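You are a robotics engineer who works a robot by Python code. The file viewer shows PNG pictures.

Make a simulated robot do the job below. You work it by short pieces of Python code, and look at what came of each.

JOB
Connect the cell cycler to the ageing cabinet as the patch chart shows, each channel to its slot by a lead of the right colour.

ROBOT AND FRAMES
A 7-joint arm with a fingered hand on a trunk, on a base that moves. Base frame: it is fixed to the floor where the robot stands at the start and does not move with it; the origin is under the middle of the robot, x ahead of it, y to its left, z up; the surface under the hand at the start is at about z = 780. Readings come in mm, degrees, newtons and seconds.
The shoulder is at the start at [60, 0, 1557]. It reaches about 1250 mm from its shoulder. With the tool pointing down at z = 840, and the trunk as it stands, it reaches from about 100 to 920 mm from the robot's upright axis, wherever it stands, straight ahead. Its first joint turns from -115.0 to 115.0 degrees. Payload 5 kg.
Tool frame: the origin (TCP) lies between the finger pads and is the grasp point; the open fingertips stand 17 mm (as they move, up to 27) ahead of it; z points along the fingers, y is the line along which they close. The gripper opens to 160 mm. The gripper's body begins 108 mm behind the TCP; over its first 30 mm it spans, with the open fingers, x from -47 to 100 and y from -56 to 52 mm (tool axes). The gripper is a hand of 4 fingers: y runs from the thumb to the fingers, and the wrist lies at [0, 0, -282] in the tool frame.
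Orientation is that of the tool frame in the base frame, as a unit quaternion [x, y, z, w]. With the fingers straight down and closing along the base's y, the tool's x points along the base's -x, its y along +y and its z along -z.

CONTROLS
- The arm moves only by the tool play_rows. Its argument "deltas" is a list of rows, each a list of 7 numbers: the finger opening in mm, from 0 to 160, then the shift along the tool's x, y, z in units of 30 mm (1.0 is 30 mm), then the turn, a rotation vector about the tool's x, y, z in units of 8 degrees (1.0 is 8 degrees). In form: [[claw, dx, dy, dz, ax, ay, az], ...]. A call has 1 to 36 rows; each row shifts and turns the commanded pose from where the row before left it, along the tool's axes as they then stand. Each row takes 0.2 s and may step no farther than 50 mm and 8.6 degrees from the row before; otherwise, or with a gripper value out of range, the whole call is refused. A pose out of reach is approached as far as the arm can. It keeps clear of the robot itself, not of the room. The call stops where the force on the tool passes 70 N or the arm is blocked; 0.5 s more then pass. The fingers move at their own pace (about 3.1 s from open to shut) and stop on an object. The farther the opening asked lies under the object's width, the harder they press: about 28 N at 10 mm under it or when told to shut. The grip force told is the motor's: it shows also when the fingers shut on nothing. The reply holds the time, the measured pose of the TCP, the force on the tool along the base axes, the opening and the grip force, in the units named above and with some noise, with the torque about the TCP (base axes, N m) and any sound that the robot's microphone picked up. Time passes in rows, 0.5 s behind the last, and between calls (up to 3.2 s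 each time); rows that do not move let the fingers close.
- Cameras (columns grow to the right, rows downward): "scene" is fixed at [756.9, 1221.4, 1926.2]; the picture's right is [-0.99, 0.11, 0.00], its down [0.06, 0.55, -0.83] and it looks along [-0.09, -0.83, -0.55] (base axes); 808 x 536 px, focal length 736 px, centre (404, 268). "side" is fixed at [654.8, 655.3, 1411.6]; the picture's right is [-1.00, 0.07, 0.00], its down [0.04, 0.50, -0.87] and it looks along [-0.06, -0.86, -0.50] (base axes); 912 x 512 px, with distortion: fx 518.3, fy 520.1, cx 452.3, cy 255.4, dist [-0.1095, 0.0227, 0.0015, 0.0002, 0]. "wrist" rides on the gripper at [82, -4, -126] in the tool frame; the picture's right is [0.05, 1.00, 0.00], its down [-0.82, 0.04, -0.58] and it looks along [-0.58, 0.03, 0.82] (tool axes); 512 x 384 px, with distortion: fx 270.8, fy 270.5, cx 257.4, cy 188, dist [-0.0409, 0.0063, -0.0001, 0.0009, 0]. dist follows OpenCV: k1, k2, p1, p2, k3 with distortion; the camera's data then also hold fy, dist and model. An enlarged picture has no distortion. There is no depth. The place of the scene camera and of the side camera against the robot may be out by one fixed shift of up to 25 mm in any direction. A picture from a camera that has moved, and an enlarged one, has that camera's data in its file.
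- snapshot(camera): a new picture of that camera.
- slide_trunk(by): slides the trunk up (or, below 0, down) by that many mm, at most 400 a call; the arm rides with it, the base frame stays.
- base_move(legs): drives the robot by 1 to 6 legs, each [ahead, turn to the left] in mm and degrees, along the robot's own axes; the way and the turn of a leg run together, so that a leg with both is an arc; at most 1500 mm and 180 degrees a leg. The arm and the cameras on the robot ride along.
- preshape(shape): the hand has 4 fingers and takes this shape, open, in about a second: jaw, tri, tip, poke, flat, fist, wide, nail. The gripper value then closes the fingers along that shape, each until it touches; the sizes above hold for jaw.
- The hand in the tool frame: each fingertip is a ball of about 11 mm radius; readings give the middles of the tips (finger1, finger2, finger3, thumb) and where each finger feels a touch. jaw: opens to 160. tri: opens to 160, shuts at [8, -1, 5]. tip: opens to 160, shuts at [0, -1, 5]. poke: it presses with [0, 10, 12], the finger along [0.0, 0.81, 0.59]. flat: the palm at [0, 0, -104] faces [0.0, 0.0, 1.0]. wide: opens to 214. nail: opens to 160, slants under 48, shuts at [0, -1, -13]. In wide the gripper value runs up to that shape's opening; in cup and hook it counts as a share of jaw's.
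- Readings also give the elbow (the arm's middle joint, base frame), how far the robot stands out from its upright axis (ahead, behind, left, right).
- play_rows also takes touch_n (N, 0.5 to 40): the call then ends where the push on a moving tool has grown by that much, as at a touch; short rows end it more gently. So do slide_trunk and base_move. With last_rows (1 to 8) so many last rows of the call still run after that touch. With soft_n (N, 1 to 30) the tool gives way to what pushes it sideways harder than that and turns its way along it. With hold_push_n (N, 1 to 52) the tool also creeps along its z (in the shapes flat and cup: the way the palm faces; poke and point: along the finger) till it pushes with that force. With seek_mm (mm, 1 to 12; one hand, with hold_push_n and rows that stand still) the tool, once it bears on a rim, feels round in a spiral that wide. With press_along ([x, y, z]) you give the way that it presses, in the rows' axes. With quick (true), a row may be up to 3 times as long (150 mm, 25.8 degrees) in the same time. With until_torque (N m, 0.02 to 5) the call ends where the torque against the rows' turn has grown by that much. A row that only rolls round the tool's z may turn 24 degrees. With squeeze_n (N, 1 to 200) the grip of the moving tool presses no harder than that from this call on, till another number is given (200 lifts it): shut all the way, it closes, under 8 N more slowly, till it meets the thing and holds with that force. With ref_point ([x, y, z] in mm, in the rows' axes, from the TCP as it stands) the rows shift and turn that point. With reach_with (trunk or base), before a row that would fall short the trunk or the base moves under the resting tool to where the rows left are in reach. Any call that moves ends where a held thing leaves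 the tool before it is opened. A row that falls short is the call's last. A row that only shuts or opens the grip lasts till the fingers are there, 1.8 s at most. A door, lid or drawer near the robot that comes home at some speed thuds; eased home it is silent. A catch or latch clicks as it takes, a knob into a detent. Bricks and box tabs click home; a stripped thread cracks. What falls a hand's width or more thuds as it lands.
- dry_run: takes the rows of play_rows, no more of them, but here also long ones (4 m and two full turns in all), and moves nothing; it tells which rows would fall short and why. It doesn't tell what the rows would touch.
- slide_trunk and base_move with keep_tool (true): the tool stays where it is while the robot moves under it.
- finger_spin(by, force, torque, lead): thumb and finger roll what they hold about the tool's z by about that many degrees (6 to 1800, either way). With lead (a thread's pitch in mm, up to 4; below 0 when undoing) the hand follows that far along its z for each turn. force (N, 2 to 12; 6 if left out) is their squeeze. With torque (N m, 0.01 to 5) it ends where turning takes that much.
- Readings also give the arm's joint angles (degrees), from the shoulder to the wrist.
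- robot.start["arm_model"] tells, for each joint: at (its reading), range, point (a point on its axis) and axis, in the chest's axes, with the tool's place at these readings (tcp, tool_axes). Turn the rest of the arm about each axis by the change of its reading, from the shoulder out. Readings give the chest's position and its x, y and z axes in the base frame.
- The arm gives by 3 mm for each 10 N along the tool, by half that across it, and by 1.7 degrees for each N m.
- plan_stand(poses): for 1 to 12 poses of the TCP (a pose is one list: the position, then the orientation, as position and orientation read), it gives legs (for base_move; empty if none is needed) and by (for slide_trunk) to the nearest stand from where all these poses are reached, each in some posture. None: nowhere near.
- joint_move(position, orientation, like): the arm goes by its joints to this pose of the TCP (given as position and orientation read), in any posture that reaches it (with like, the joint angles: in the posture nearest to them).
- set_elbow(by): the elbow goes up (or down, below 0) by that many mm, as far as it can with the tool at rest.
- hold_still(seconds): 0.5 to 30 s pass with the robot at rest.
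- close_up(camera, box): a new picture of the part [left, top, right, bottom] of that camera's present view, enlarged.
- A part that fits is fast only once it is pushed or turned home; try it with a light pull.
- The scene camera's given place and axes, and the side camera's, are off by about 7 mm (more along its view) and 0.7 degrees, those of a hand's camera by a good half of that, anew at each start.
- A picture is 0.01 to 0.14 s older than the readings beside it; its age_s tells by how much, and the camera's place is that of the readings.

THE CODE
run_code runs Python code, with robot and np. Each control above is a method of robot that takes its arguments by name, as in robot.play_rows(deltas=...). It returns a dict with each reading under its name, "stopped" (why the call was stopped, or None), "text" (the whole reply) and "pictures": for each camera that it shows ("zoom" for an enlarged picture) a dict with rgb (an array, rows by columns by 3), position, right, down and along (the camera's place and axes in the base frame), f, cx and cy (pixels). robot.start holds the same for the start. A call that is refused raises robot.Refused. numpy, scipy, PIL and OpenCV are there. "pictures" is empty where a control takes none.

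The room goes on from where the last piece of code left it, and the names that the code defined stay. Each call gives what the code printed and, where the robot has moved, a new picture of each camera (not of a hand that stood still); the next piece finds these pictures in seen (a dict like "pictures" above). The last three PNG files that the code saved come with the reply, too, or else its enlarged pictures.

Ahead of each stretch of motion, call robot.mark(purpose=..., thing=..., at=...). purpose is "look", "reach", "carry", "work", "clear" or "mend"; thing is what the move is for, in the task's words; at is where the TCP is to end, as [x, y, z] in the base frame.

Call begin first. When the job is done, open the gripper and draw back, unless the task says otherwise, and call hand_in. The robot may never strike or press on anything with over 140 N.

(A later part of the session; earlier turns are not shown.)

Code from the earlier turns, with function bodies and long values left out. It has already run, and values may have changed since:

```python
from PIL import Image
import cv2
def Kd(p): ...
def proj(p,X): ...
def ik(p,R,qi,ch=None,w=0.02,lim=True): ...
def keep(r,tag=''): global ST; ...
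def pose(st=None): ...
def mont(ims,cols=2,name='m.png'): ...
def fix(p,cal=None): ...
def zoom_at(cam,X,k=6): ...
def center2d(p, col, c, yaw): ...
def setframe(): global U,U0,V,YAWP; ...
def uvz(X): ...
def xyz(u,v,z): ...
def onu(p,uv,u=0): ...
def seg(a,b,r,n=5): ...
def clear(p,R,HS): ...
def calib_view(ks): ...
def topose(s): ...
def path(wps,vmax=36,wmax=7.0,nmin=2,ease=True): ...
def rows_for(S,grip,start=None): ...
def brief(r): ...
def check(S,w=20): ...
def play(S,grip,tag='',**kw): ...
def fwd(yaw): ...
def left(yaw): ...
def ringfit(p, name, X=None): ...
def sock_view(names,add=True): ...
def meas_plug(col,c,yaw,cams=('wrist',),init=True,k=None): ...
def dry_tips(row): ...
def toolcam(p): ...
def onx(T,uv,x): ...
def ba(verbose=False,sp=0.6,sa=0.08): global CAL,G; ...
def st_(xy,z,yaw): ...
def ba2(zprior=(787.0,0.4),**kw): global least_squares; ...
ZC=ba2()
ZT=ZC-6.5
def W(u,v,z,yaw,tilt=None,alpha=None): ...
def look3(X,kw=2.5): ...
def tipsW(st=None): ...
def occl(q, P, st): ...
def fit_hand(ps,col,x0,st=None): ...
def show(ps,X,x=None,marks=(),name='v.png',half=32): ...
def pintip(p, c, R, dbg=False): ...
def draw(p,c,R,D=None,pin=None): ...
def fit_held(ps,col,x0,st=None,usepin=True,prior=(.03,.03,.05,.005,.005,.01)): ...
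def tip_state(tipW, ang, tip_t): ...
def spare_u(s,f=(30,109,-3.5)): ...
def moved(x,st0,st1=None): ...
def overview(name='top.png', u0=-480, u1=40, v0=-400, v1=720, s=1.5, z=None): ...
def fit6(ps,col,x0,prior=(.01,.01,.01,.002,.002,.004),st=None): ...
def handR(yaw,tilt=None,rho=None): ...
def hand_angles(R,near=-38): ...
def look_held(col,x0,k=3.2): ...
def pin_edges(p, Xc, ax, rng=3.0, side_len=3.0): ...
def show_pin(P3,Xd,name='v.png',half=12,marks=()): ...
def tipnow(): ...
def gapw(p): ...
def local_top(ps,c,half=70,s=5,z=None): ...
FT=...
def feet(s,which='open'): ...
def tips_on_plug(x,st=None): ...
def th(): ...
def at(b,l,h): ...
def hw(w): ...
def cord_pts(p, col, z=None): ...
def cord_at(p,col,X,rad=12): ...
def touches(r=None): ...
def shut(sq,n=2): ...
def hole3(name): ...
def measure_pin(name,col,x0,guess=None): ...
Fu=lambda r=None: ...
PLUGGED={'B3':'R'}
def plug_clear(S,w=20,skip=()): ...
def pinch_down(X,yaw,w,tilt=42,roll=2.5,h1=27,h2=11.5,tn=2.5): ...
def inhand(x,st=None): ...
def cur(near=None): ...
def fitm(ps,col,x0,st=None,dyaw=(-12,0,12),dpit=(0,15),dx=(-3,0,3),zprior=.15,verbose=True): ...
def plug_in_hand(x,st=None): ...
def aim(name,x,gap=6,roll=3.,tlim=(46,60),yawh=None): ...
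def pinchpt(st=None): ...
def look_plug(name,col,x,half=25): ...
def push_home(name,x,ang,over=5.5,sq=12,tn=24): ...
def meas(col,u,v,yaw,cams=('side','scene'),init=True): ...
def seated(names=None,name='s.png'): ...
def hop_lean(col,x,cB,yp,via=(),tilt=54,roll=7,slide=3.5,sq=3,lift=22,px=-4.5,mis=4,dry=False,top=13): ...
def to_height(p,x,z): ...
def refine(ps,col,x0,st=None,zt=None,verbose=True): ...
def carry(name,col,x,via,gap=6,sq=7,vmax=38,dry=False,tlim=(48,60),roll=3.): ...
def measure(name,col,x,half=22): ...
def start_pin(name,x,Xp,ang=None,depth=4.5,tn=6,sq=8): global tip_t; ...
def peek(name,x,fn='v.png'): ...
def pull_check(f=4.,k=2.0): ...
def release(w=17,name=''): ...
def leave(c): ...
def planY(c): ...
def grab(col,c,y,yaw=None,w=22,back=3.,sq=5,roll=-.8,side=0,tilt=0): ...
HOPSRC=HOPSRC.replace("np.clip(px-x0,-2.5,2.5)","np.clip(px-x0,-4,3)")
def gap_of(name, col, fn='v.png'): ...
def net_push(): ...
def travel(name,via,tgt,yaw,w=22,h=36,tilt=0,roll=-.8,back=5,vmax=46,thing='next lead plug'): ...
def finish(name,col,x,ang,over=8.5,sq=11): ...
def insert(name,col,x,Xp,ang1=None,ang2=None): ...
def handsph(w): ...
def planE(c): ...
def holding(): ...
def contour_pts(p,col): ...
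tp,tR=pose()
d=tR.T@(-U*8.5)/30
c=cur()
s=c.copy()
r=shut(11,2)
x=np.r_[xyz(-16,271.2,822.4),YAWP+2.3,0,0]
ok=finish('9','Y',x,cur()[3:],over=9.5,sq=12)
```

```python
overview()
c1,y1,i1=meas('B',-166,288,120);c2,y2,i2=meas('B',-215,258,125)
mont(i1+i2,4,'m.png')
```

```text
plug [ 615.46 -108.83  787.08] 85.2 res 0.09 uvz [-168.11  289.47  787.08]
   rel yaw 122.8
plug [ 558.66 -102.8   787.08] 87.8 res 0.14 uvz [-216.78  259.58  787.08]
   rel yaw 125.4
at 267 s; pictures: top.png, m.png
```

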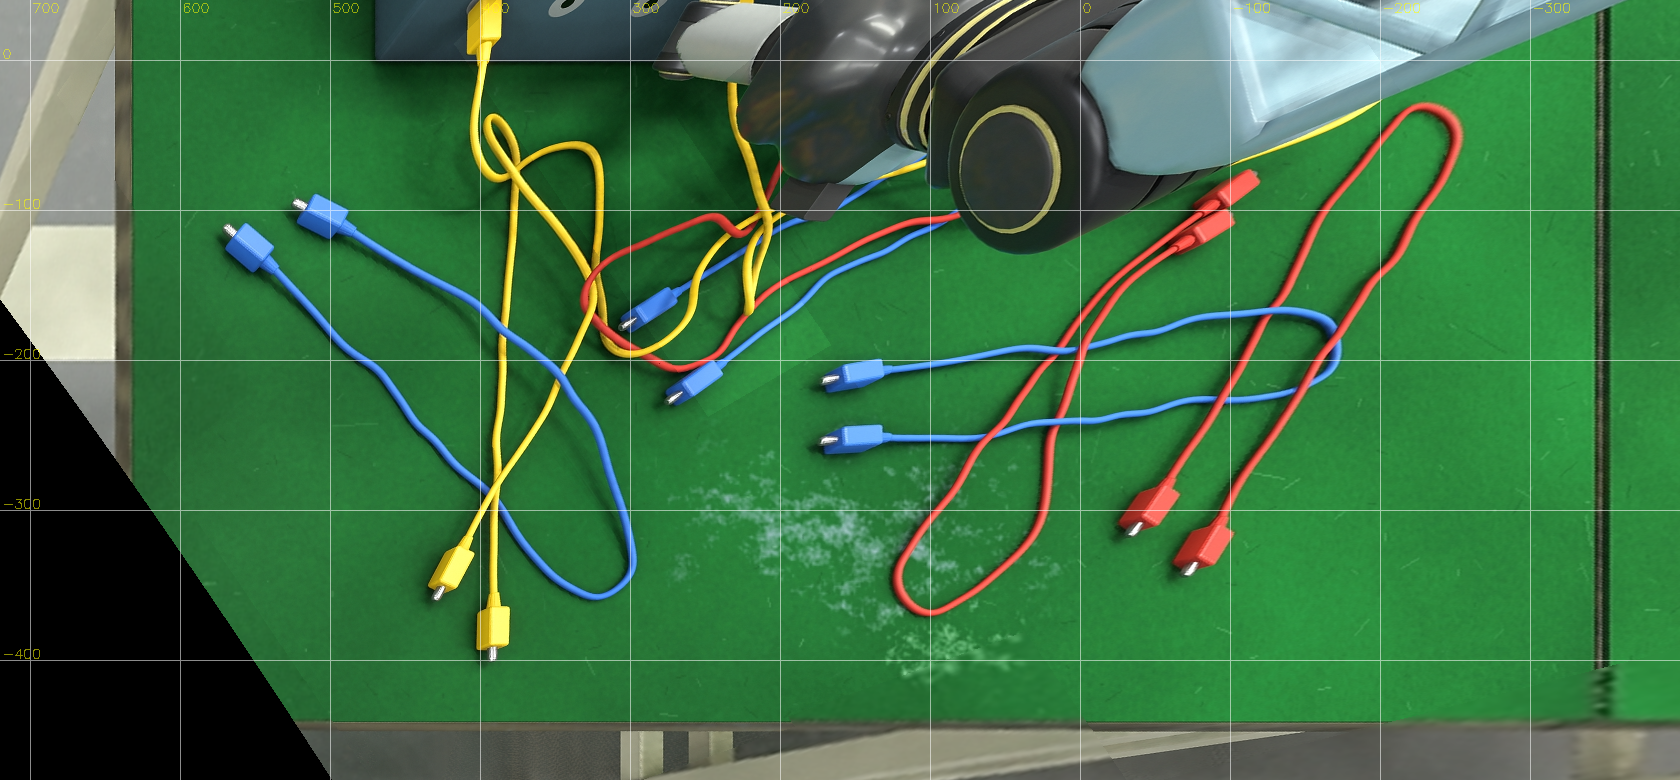

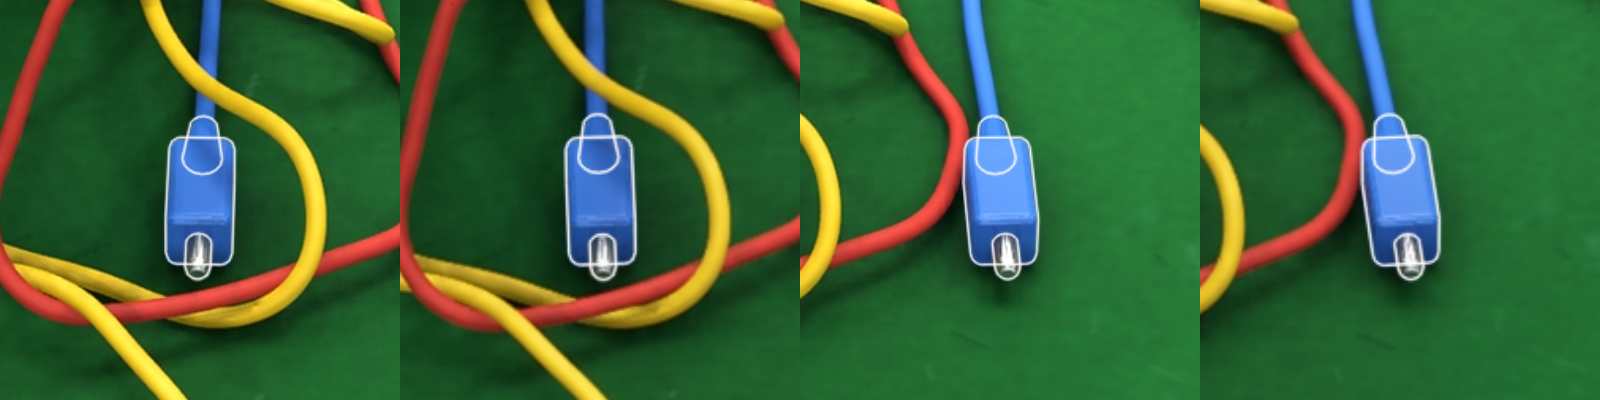

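```python
print(FT)
def footview(c,plans,half=60,s=6,cams=('side',),name='v.png',z=None):
    ps=[zoom_at(cm,c,4.5) for cm in cams];outs=[]
    z=ZT+3 if z is None else z
    for p in ps:
        n=int(2*half*s);UU,VV=np.meshgrid(half-(np.arange(n)+.5)/s,half-(np.arange(n)+.5)/s,indexing='ij')
        P=np.r_[c[:2],z]+UU.reshape(-1,1)*U+VV.reshape(-1,1)*V;uv=proj(fix(p),P).astype(np.float32)
        im=cv2.remap(p['rgb'],uv[:,0].reshape(n,n),uv[:,1].reshape(n,n),cv2.INTER_CUBIC)
        px_=lambda X:(int((half-(X-c)@V)*s),int((half-(X-c)@U)*s))
        for st_,w in plans:
            pp,R=topose(st_)
            for y_,colr in ((w/2+9.5,(255,255,255)),(-w/2-11.5,(255,0,255))):
                cv2.circle(im,px_(pp+R@np.array([0,y_,5.])),int(11*s),colr,1);cv2.circle(im,px_(pp+R@np.array([0,y_,5.])),3,colr,-1)
        outs.append(im)
    mont(outs,len(outs),name)
X=c1-fwd(y1)*5.5
footview(c1,[(np.r_[X[:2],ZT+14,y1,0,0],20)],cams=('side','scene'))
for nm_,cl in (('Y','Y'),('R','R')):
    p=zoom_at('side',c1,4.5);C=cord_pts(p,cl);L=(C-c1)@np.c_[fwd(y1),left(y1)]
    for a in range(-30,31,10):
        m=np.abs(L[:,0]-a)<1.5;print(cl,a,np.unique(np.round(L[m,1]/2)*2)[:14])
```

```text
{'open': array([[ 30. , 124. , -14. ],
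       [  0. ,  20. ,   5.7],
       [-30. , 124. , -14. ],
       [  0. , -22. ,   4. ]]), 'shut': array([[ 30. , 103. ,   0. ],
       [  0. ,  15. ,   7. ],
       [-30. , 103. ,   0. ],
       [  0. , -17. ,   3.8]])}
Y -30 [-114. -112. -110. -108. -106. -104. -102. -100.  -40.  -38.   12.   14.   16.   48.]
Y -20 [-122.  -86.  -84.  -82.  -40.   20.   48.]
Y -10 [-126.  -72.  -70.  -68.  -66.  -42.   22.   48.]
Y 0 [-194. -128.  -58.  -56.  -54.  -42.   24.   42.   44.]
Y 10 [-188. -186. -162. -160. -158. -156. -154. -152. -150. -148. -146. -144. -142. -128.]
Y 20 [-178. -176. -174. -162. -160. -158. -156. -132. -130. -126. -124. -116. -114. -112.]
Y 30 [-164. -162. -160. -158. -128. -112. -110.  -20.  -18.  -16.  -14.]
R -30 [-40. -38.  48.  50.]
R -20 [-40.  48.]
R -10 [-42.  48.]
R 0 [-42.  42.  44.]
R 10 [-42. -40.  28.  30.  32.  34.]
R 20 [-38. -36.  10.  12.  14.]
R 30 [-26. -24. -22.]
at 267 s; pictures: v.png
```

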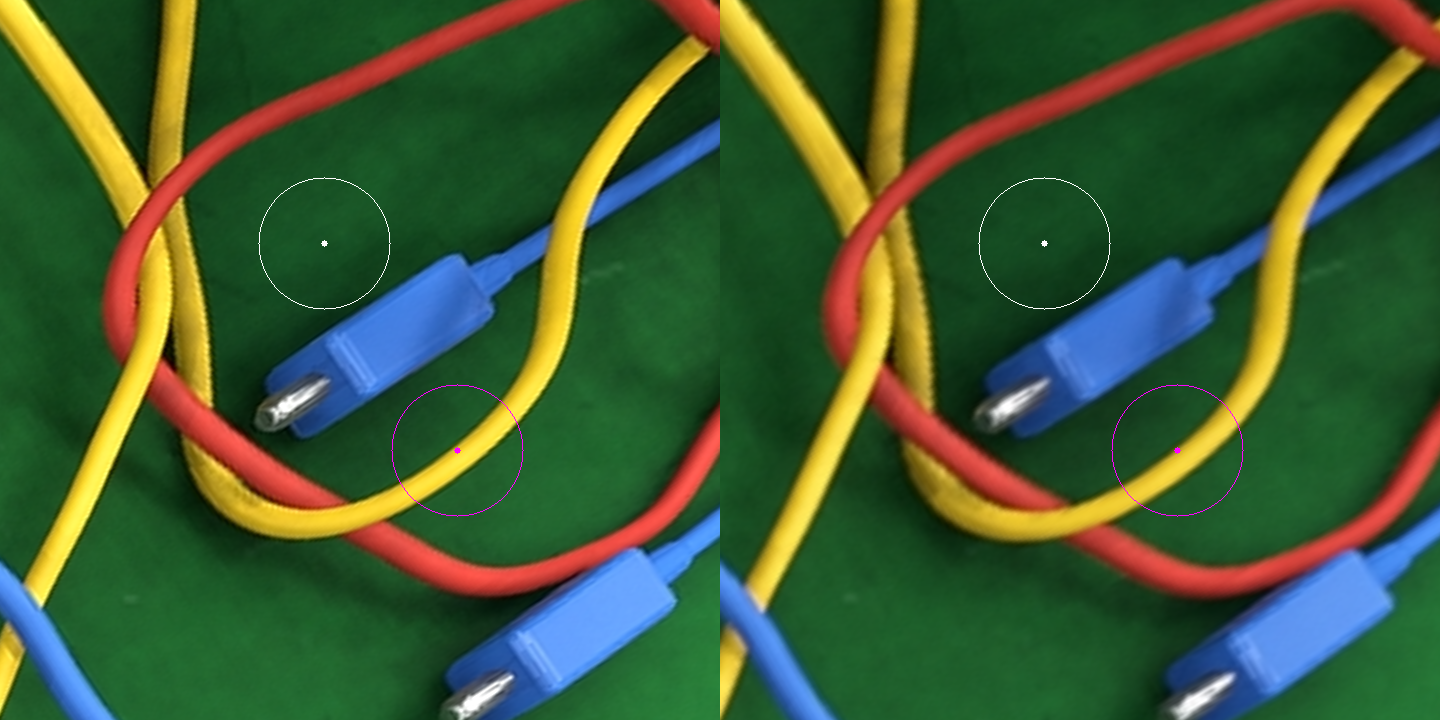

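```python
def arm_clear(S,q=None):
    # elbow and wrist places along a path, by the kinematic model
    q=np.array(ST['joint angles'],float) if q is None else q;out=[]
    for s in S:
        p,R=topose(s);q=ik(p,R,q);q=q[0] if isinstance(q,tuple) else q;out.append(q.copy())
    return np.array(out)
tg=c1-left(y1)*7.5
via=[W(-105,283,872,YAWP+18,30,3),W(-172,292,850,YAWP+75,10,0)]
c=cur();X=tg-fwd(y1)*5.5;sE=np.r_[X[:2],ZT+36,y1,0,-.8]
S=path([c,leave(c),*via,sE],vmax=46,wmax=7.8);print(len(S),check(S,23),plug_clear(S,21))
print(robot.dry_run(deltas=rows_for(S,22))['text'])
```

```text
21 [12.79 71.53 23.39] [ 6. 30. 46. 55. 63. 71. 76. 69. 62. 57. 55. 47. 39. 34. 31. 20. 16. 21. 31. 40. 43.]
every row is in reach
fingertips at the last pose, as now bent (base frame): [[722.0, -91.0, 817.0], [634.0, -114.0, 815.0], [711.0, -151.0, 816.0], [603.0, -111.0, 818.0]]
at 267 s; pictures: scene, wrist, side
```

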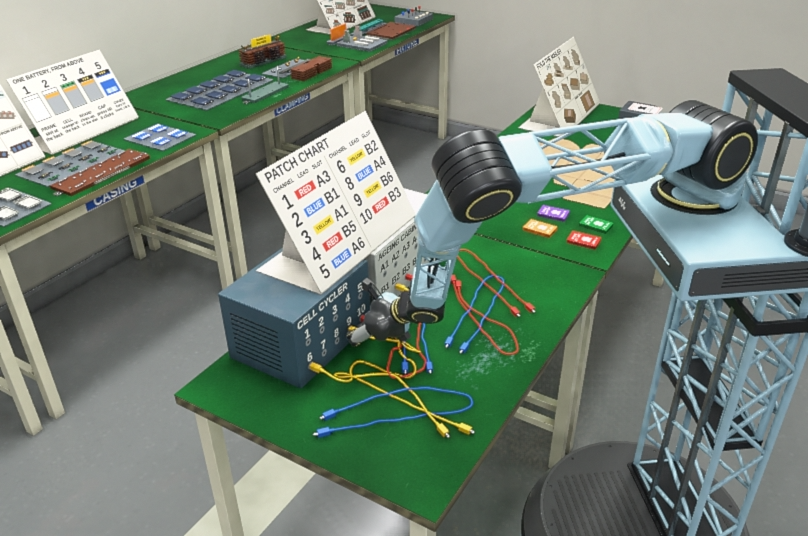

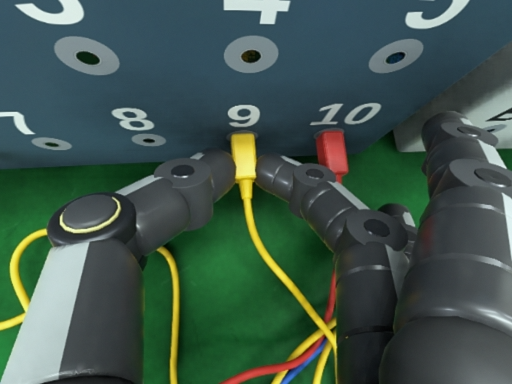

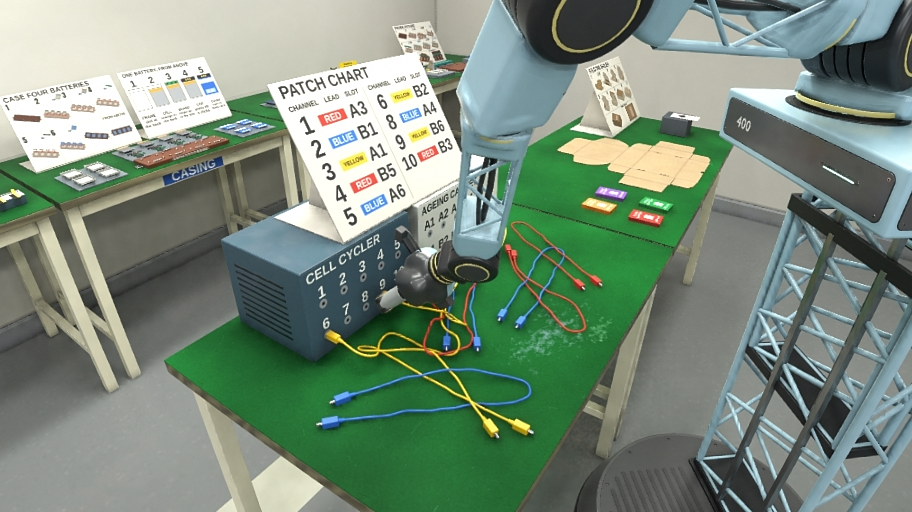

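```python
r=travel('9',via,tg,y1,w=22,back=5.5,thing='blue lead plug')
cA,yA,ims=meas('B',*uvz(c1)[:2],y1-YAWP,cams=('wrist',),init=False)
cB,yB,ims2=meas('B',*uvz(c2)[:2],y2-YAWP,cams=('wrist',),init=False)
mont(ims+ims2,2,'m.png')
p=zoom_at('wrist',cA,2.5);Image.fromarray(p['rgb']).save('v.png')
print(ST['fingertips'],(tipsW()[[1,3]]-cA)@np.c_[fwd(yA),left(yA)])
```

```text
21 [12.79 71.53 23.39] plugged 16.0
t 269.1 stopped: None | pinch [ 720.77 -213.9   823.13  -43.79   48.04    2.88] uvz [-20.55 270.53 823.13] | F [-0.1, -0.9, -0.2] T [0.0, 0.0, 0.0] | w 17.9 0.0 | q [-22.7, 80.3, -30.9, 109.7, 27.0, -31.6, 129.2]
    fingertips: [[29.6, 120.9, -11.5], [-0.4, 20.5, 7.0], [-29.7, 116.9, -8.6], [-0.6, -22.1, 4.2]]
    joints allow a turn about the tool's z of: [150.0, -130.0]
t 273.8 stopped: None | pinch [ 623.43 -114.2   816.2    85.22   -0.03   -0.81] uvz [-158.52  290.09  816.2 ] | F [1.0, 0.3, 0.0] T [0.01, -0.02, 0.0] | w 21.3 0.0 | q [-2.4, 64.7, -16.3, 108.0, -121.0, -17.3, 122.1]
    fingertips: [[29.7, 123.5, -12.7], [0.3, 21.3, 7.2], [-30.0, 124.8, -15.1], [0.2, -23.0, 3.6]]
    joints allow a turn about the tool's z of: [60.0, -330.0]
plug [ 614.32 -108.73  787.08] 84.9 res 0.05 uvz [-169.07  288.86  787.08]
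   rel yaw 122.5
plug [ 556.72 -102.81  787.08] 88.0 res 0.02 uvz [-218.3   258.39  787.08]
   rel yaw 125.6
[[29.7, 123.5, -12.7], [0.3, 21.3, 7.2], [-30.0, 124.8, -15.1], [0.2, -23.0, 3.6]] [[ -4.23 -30.83]
 [ -4.56  13.42]]
at 274 s; pictures: scene, wrist, side, m.png, v.png
```

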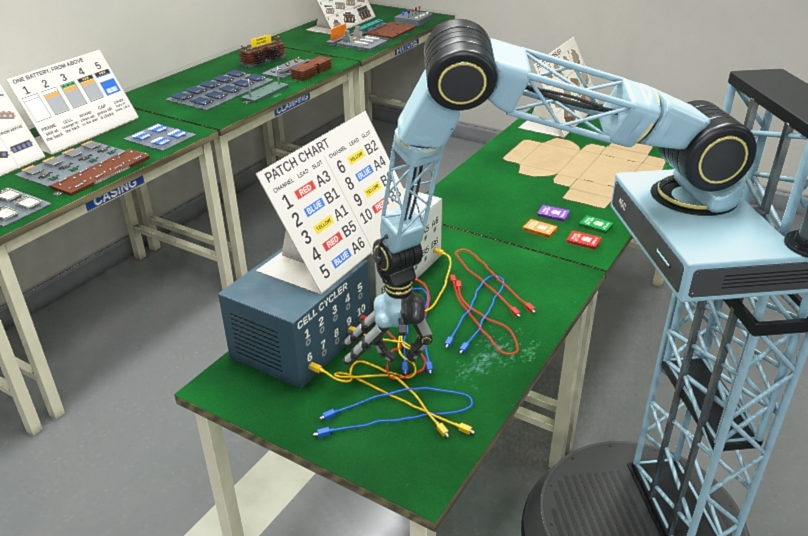

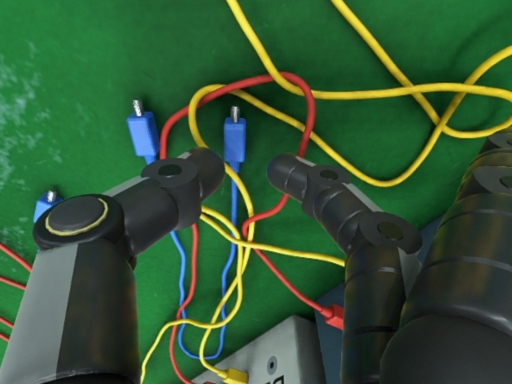

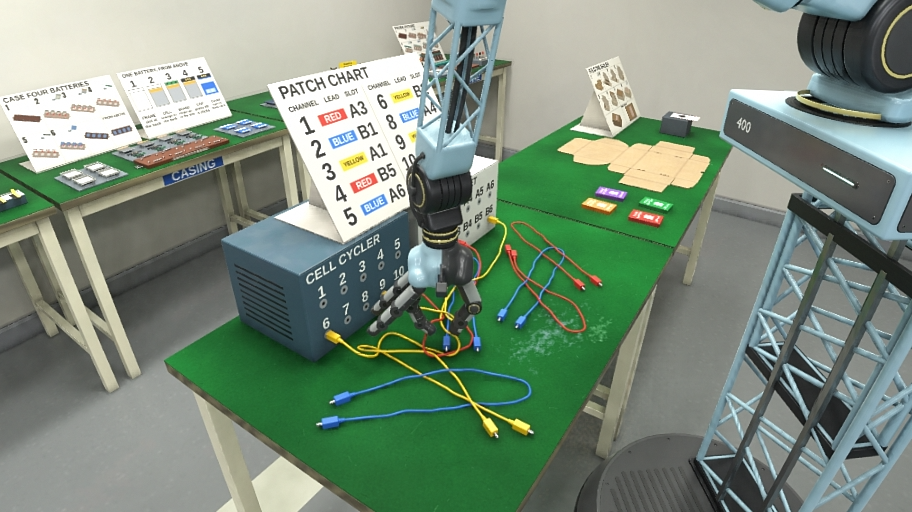

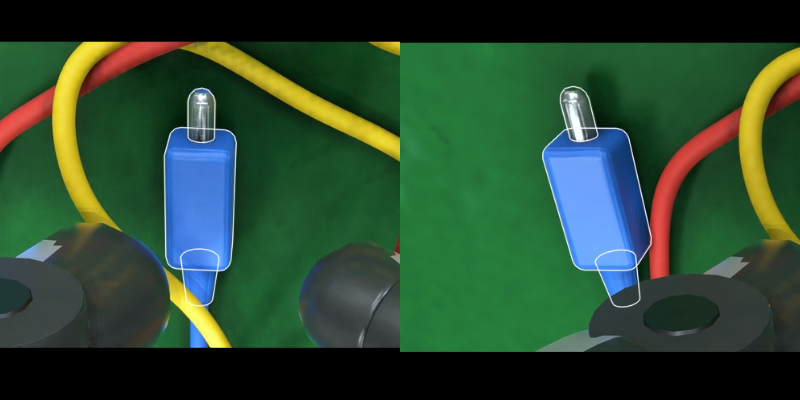

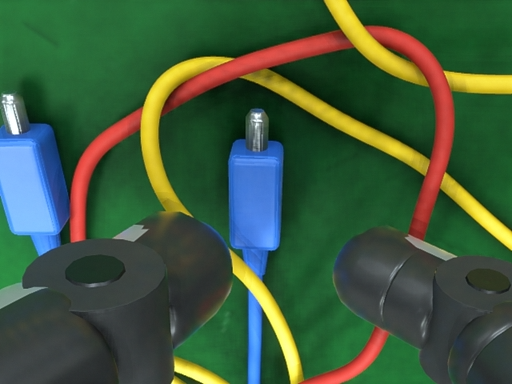

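```python
from scipy.spatial import cKDTree
def cord3(pa,pb,col,c,y,half=45,zs=np.arange(2,26,.5)):
    A=cord_pts(pa,col,ZT+5);qa=fix(pa);L=(A-c)@np.c_[fwd(y),left(y)];A=A[(np.abs(L)<half).all(1)]
    B=cord_pts(pb,col,ZT+5);qb=fix(pb);T=cKDTree(proj(qb,B));out=[]
    for a in A[::max(1,len(A)//60)]:
        d=a-qa['position'];X=qa['position']+d[None]*((ZT+zs-qa['position'][2])/d[2])[:,None]
        e=T.query(proj(qb,X))[0];i=e.argmin();out.append(np.r_[(X[i]-c)@fwd(y),(X[i]-c)@left(y),zs[i],e[i],(e<1.5).sum()])
    out=np.array(out);return out[np.argsort(out[:,0])]
pw=zoom_at('wrist',cA,2.5);pS=zoom_at('side',cA,6);pC_=zoom_at('scene',cA,6)
o=cord3(pw,pS,'Y',cA,yA);print(o[o[:,1]>-8].round(1))
mont([pS['rgb'],pC_['rgb']],2,'m.png')
```

```text
[[-46.6  -7.2   2.5   0.1   8. ]
 [-38.9  -5.3   6.    0.2  14. ]
 [-31.7  -3.    9.    0.2   8. ]
 [-24.8  -0.6  12.5   0.2   7. ]
 [-19.8   2.5  14.5   0.3  11. ]
 [-14.1   4.9  16.5   0.2   7. ]
 [ -1.5  21.5  12.    3.7   0. ]
 [  1.4  21.6  14.5   4.2   0. ]
 [  4.4  21.9  17.    5.1   0. ]
 [ 10.5  22.2  22.    5.9   0. ]
 [ 10.8  39.6   8.    0.6   3. ]
 [ 11.9  38.4   7.5   0.6   4. ]
 [ 12.7  28.    2.5   0.5   4. ]
 [ 13.5  36.9   8.    0.2   3. ]
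 [ 15.1  22.   25.5   5.2   0. ]
 [ 15.7  33.8   8.    0.4   3. ]
 [ 17.   31.7   8.    0.3   3. ]
 [ 17.3  27.4   6.    0.4   4. ]
 [ 18.1  22.4  25.5   4.3   0. ]
 [ 18.9  28.2   8.    0.1   3. ]
 [ 25.9  22.   14.5   0.1  13. ]
 [ 26.   -6.2   2.    5.4   0. ]
 [ 27.3  -4.    2.    2.5   0. ]
 [ 28.3  -1.6   2.    0.5   2. ]
 [ 29.6   0.7   3.    0.4   3. ]
 [ 30.6   1.3   4.    0.8   3. ]
 [ 31.4   8.9   7.   25.8   0. ]
 [ 31.8   5.4   6.   13.8   0. ]
 [ 35.9  -4.5   8.5   0.4   3. ]
 [ 36.5  -6.3   9.    0.4   3. ]
 [ 37.1  -7.2   9.5   0.5   3. ]]
at 274 s; pictures: m.png
```

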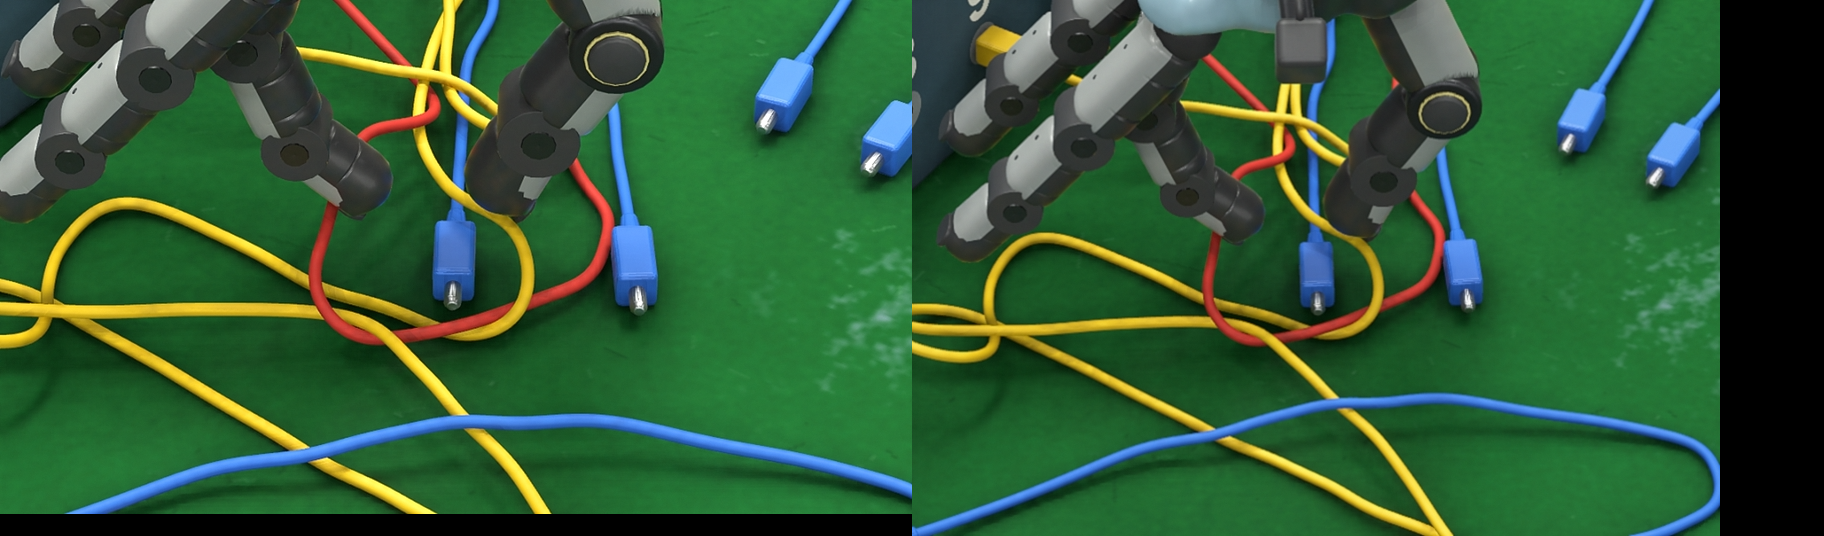

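```python
def Pp(c,y,a,b,h,yaw=None,tilt=0,roll=-.8): X=c+fwd(y)*a+left(y)*b;return np.r_[X[:2],ZT+h,y if yaw is None else yaw,tilt,roll]
S=np.array([Pp(cA,yA,*a) for a in ((1,-8,35.5),(6,-8,33),(7,-8,28),(6,-7,23.5),(3,-4.5,20.5),(-1,-2,18.5),(-4.5,-.3,17),(-5.5,0,14),(-5.5,0,11.5),(-5.5,0,9))])
robot.mark(purpose='reach',thing='blue lead plug',at=topose(S[-3])[0].tolist())
r=play(S,22,'touch',touch_n=2.5);th();print((tipsW()[[1,3]]-cA)@np.c_[fwd(yA),left(yA)],cur()[2]-ZT)
ps=[zoom_at('wrist',cA,3),zoom_at('side',cA),zoom_at('scene',cA)];show(ps,cA,np.r_[cA,yA,0,0],half=40)
```

```text
t 276.6 stopped: stopped in row 10: the force on the tool changed by as much as was asked; the commanded pose now lies on the row's line, as far along as the tool got | pinch [ 613.02 -113.99  793.9    85.06    0.04   -0.89] uvz [-166.89  283.9   793.9 ] | F [0.4, 0.5, 1.6] T [0.02, -0.01, 0.0] | w 22.3 0.1 | q [0.1, 66.4, -13.3, 108.0, -119.8, -14.1, 119.8]
    fingertips: [[29.7, 123.5, -12.7], [0.3, 21.3, 7.2], [-30.0, 124.8, -15.1], [0.2, -23.0, 3.6]]
    joints allow a turn about the tool's z of: [60.0, -330.0]
   tip heights [29.31 10.99 31.65 15.28]
[[ -5.   -20.44]
 [ -5.21  23.8 ]] 13.319682582324617
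at 277 s; pictures: scene, wrist, side, v.png
```

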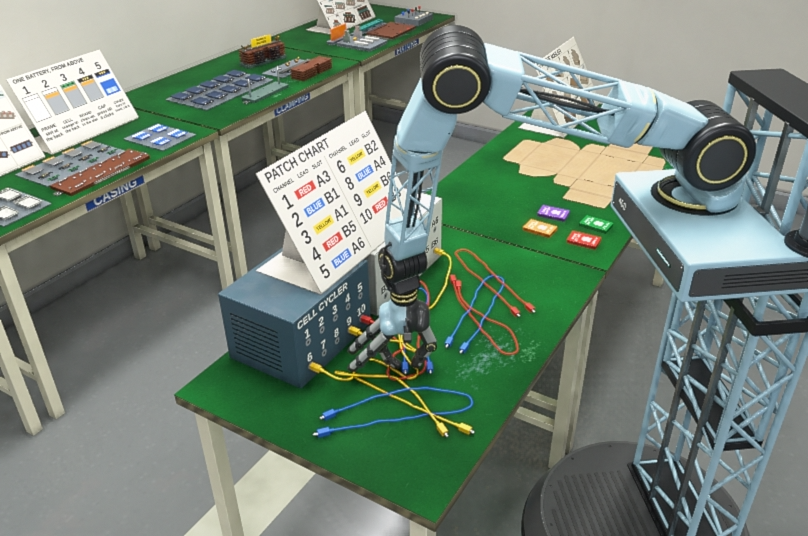

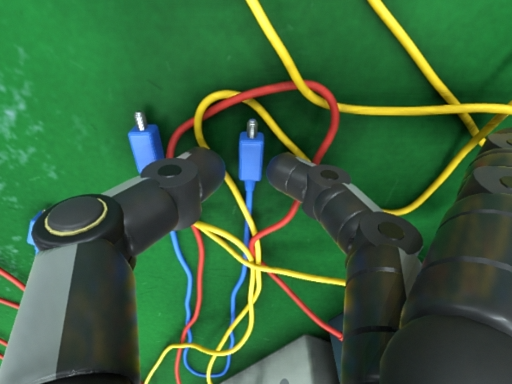

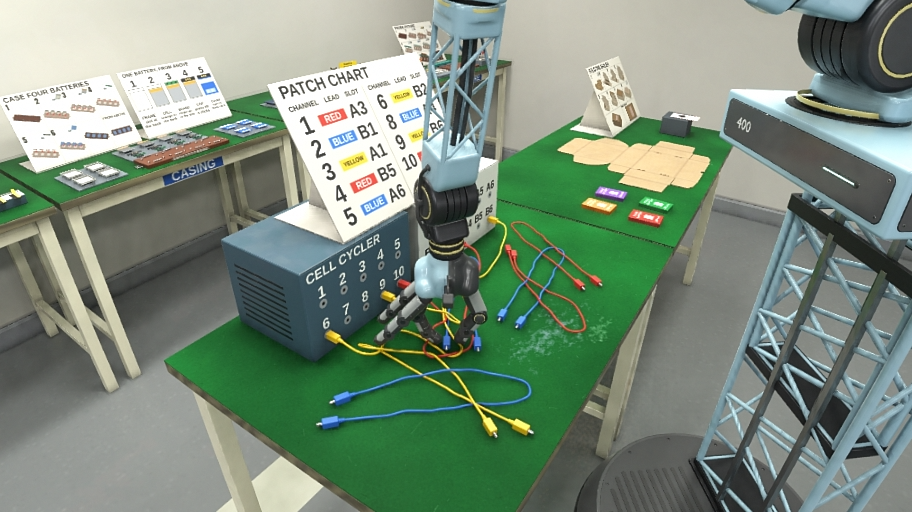

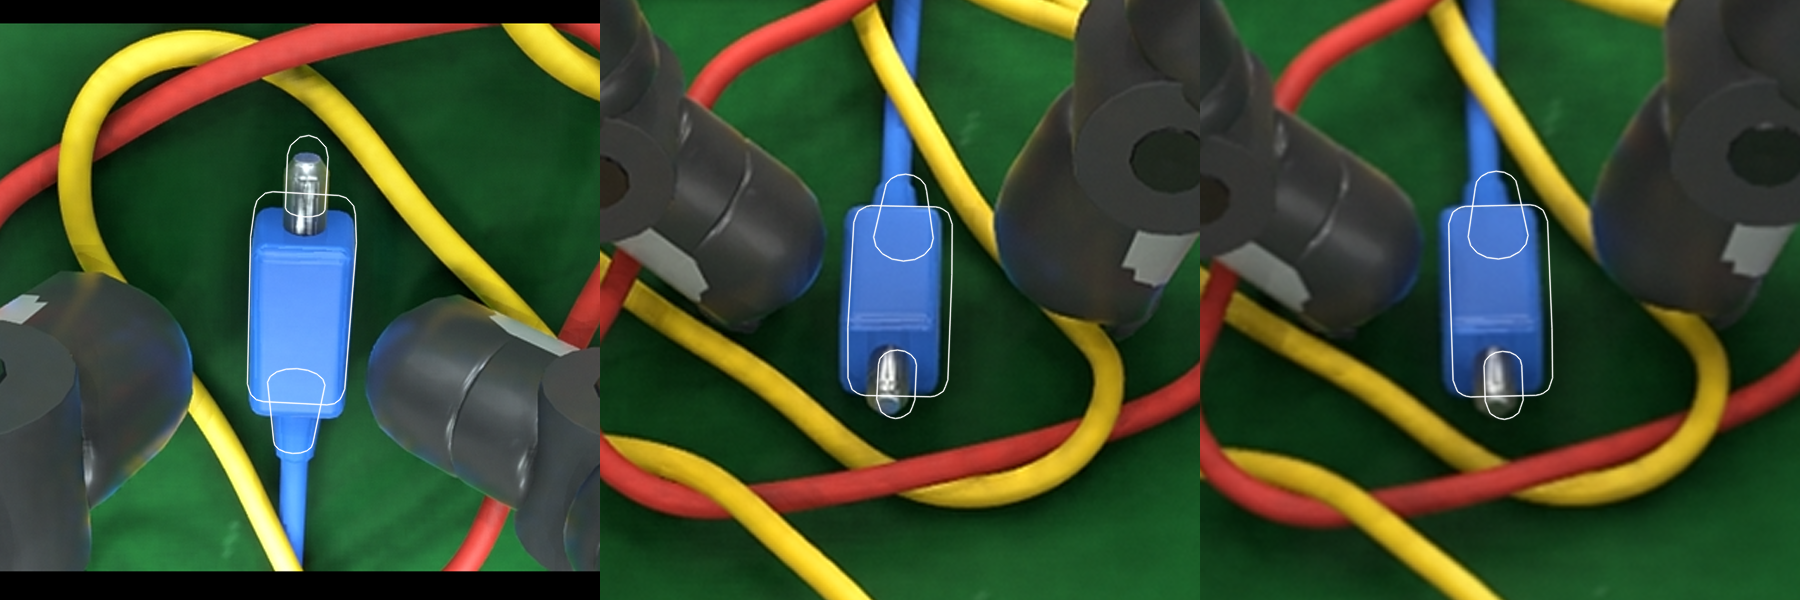

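```python
def close_up_plug(col,c,y,yaw=None,sq=5):
    yaw=y if yaw is None else yaw
    r=keep(robot.play_rows(deltas=[[0,0,0,0,0,0,0]]*2,squeeze_n=sq,hold_push_n=3),'close');brief(r);th();print('holding',holding())
    x=np.r_[c,(y+yaw)/2,0,0];ps=[zoom_at('wrist',c,3.2)];x=fitm(ps,col,x,ST,dyaw=(-8,6),dpit=(0,),dx=(-2,2),zprior=.4,verbose=False);x=refine(ps,col,x,zt=ZC)
    tips_on_plug(x);show(ps+[zoom_at('side',c),zoom_at('scene',c)],x[:3],x,half=36);print('mismatch',round(x[3]-cur(yaw)[3],1));return x
xA=close_up_plug('B',cA,yA)
cB,yB,ims2=meas('B',*uvz(c2)[:2],y2-YAWP,cams=('wrist',),init=False)
cB2,yB2,ims3=meas('B',*uvz(c2)[:2],y2-YAWP,init=False)
mont(ims2+ims3,3,'m.png')
```

```text
t 278.3 stopped: None | pinch [ 611.6  -113.79  795.6    85.13    0.04   -1.06] uvz [-168.13  283.2   795.6 ] | F [-2.8, 0.9, 2.9] T [0.04, 0.11, 0.01] | w 7.2 4.4 | q [0.0, 66.4, -13.5, 108.0, -120.0, -14.4, 120.0]
    mean force: [-2.98, 0.77, 2.84]
    fingertips: [[30.5, 109.2, -2.8], [0.1, 12.4, 6.0], [-29.6, 109.9, -3.6], [0.6, -19.8, 5.0]]
    touch: [-, [-0.8, 2.5, 7.0], -, [0.8, -9.8, 6.5]]
    joints allow a turn about the tool's z of: [60.0, -330.0]
   tip heights [21.02 13.99 21.77 15.59]
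holding True
refined [-166.7   288.2   787.08] above flat 0.0 yaw,pitch,roll [127.1 -34.4  -0.1] pin score 0.5
finger, thumb in plug frame [-7.51 -8.2   3.92] [-5.97 23.84  6.97] mid [-6.74  7.82  5.45]
mismatch 4.4
plug [ 556.78 -103.53  787.08] 88.1 res 0.05 uvz [-217.82  257.85  787.08]
   rel yaw 125.7
plug [ 557.75 -102.74  787.08] 87.9 res 0.14 uvz [-217.53  259.07  787.08]
   rel yaw 125.5
at 278 s; pictures: scene, wrist, side, v.png, m.png
```

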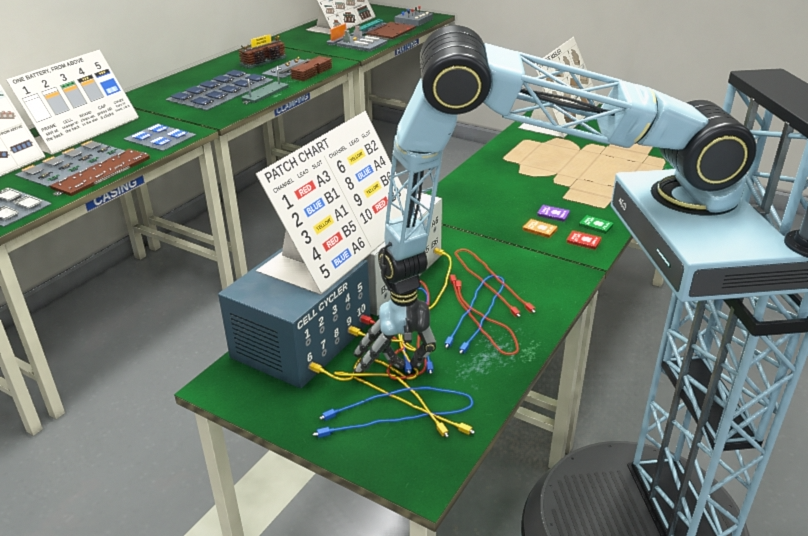

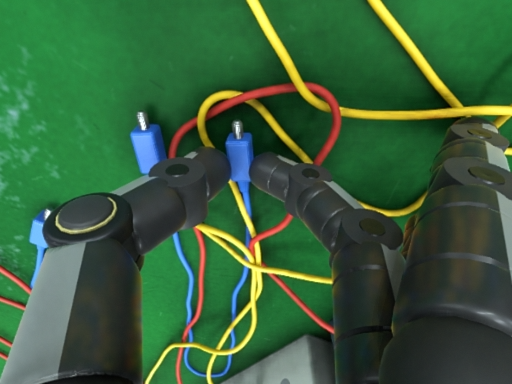

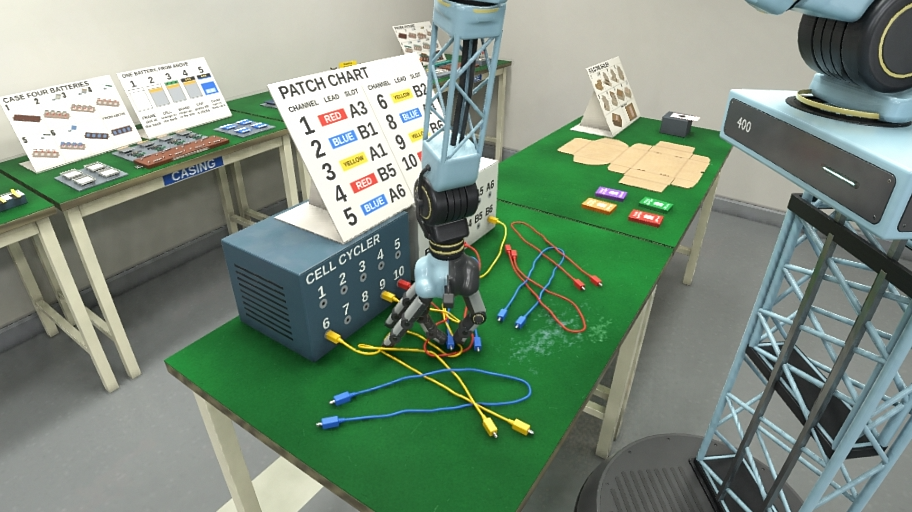

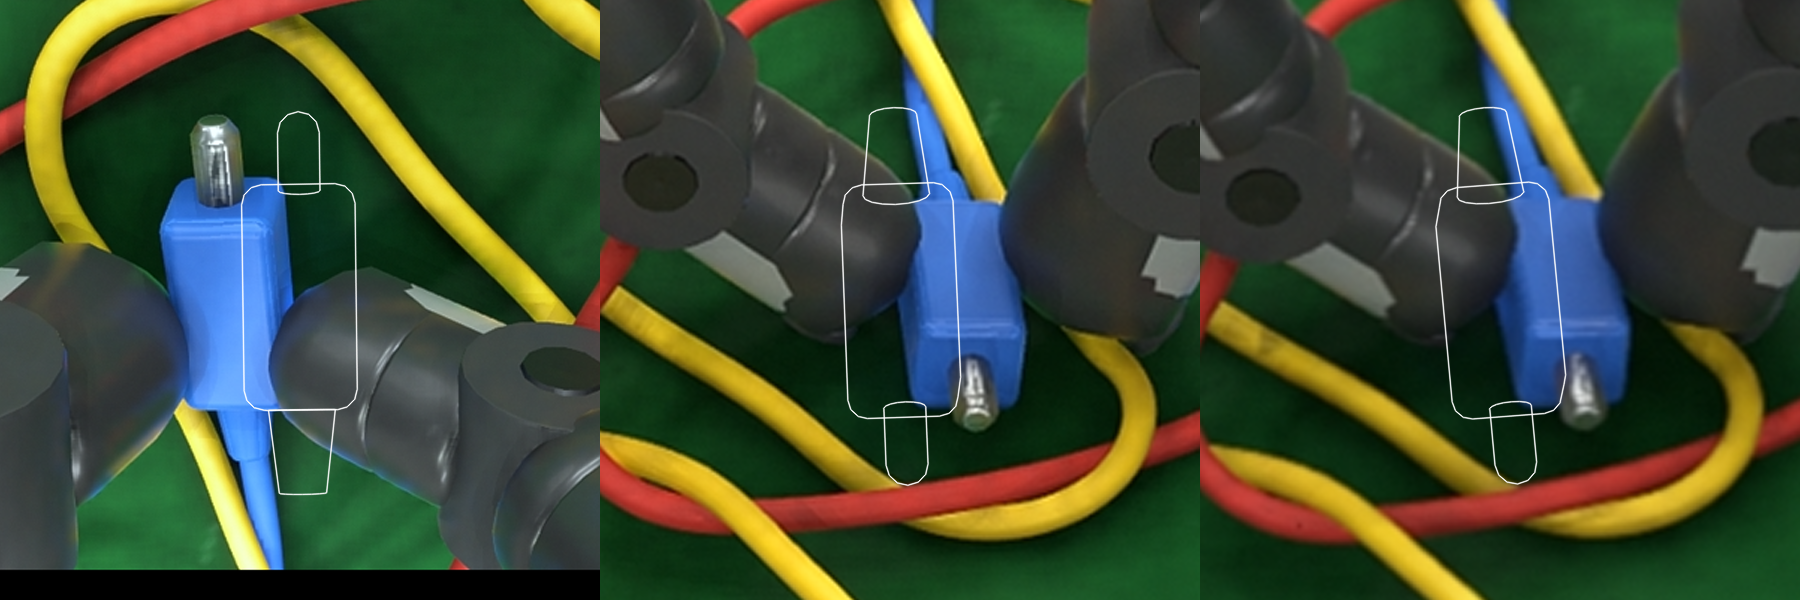

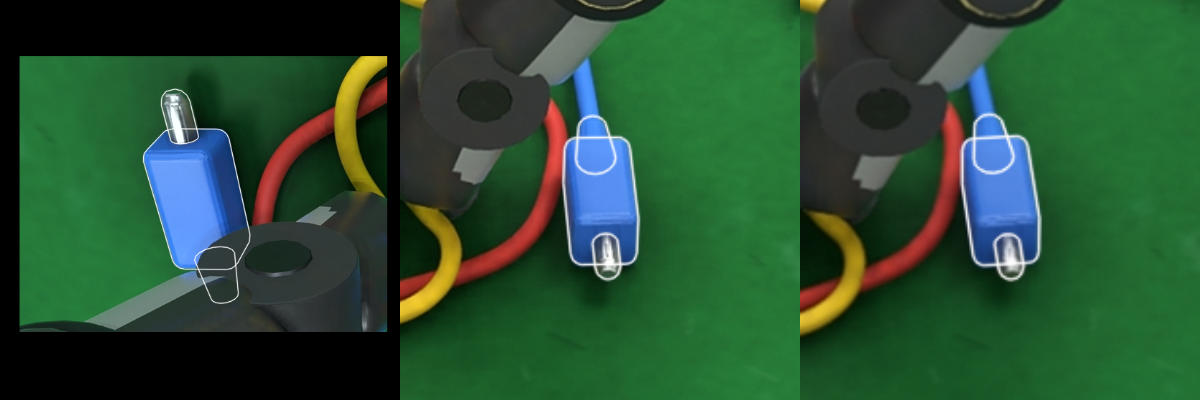

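```python
P=pinchpt();c0=P+fwd(yA+6)*5;c0[2]=ZC
ps=[zoom_at('wrist',c0,3.2)];x=fitm(ps,'B',np.r_[c0,yA+6,0,0],ST,dyaw=(-6,4),dpit=(0,),dx=(-2,2),zprior=.4);x=refine(ps,'B',x,zt=ZC);tips_on_plug(x);xA=x
show(ps+[zoom_at('side',c0),zoom_at('scene',c0)],x[:3],x,half=36);print('mismatch',x[3]-cur(yA)[3])
cBm=(cB+cB2)/2
S,SL=hop_lean('B',xA,cBm,yB-8,px=-6.5,mis=1,roll=7.5,slide=3.4,dry=True)
```

```text
fit [-173.94  284.54  788.5 ] above flat 1.4 yaw,pitch,roll [129.3   1.1  -5.7] inliers 287 [504]
refined [-173.57  283.86  787.08] above flat 0.0 yaw,pitch,roll [129.5  -0.5  -5.9] pin score 1.0
finger, thumb in plug frame [ -5.41 -16.76   5.73] [-1.13 14.79 10.67] mid [-3.27 -0.99  8.2 ]
mismatch 6.774525355585382
rows 5 7 clear [ 51.51 118.14  11.66] [78.9  90.77  8.27] plugged 36.0
every row is in reach
fingertips at the last pose, as now bent (base frame): [[667.0, -117.0, 847.0], [574.0, -111.0, 805.0], [668.0, -155.0, 800.0], [543.0, -105.0, 801.0]]
at 278 s; pictures: scene, wrist, side, v.png
```

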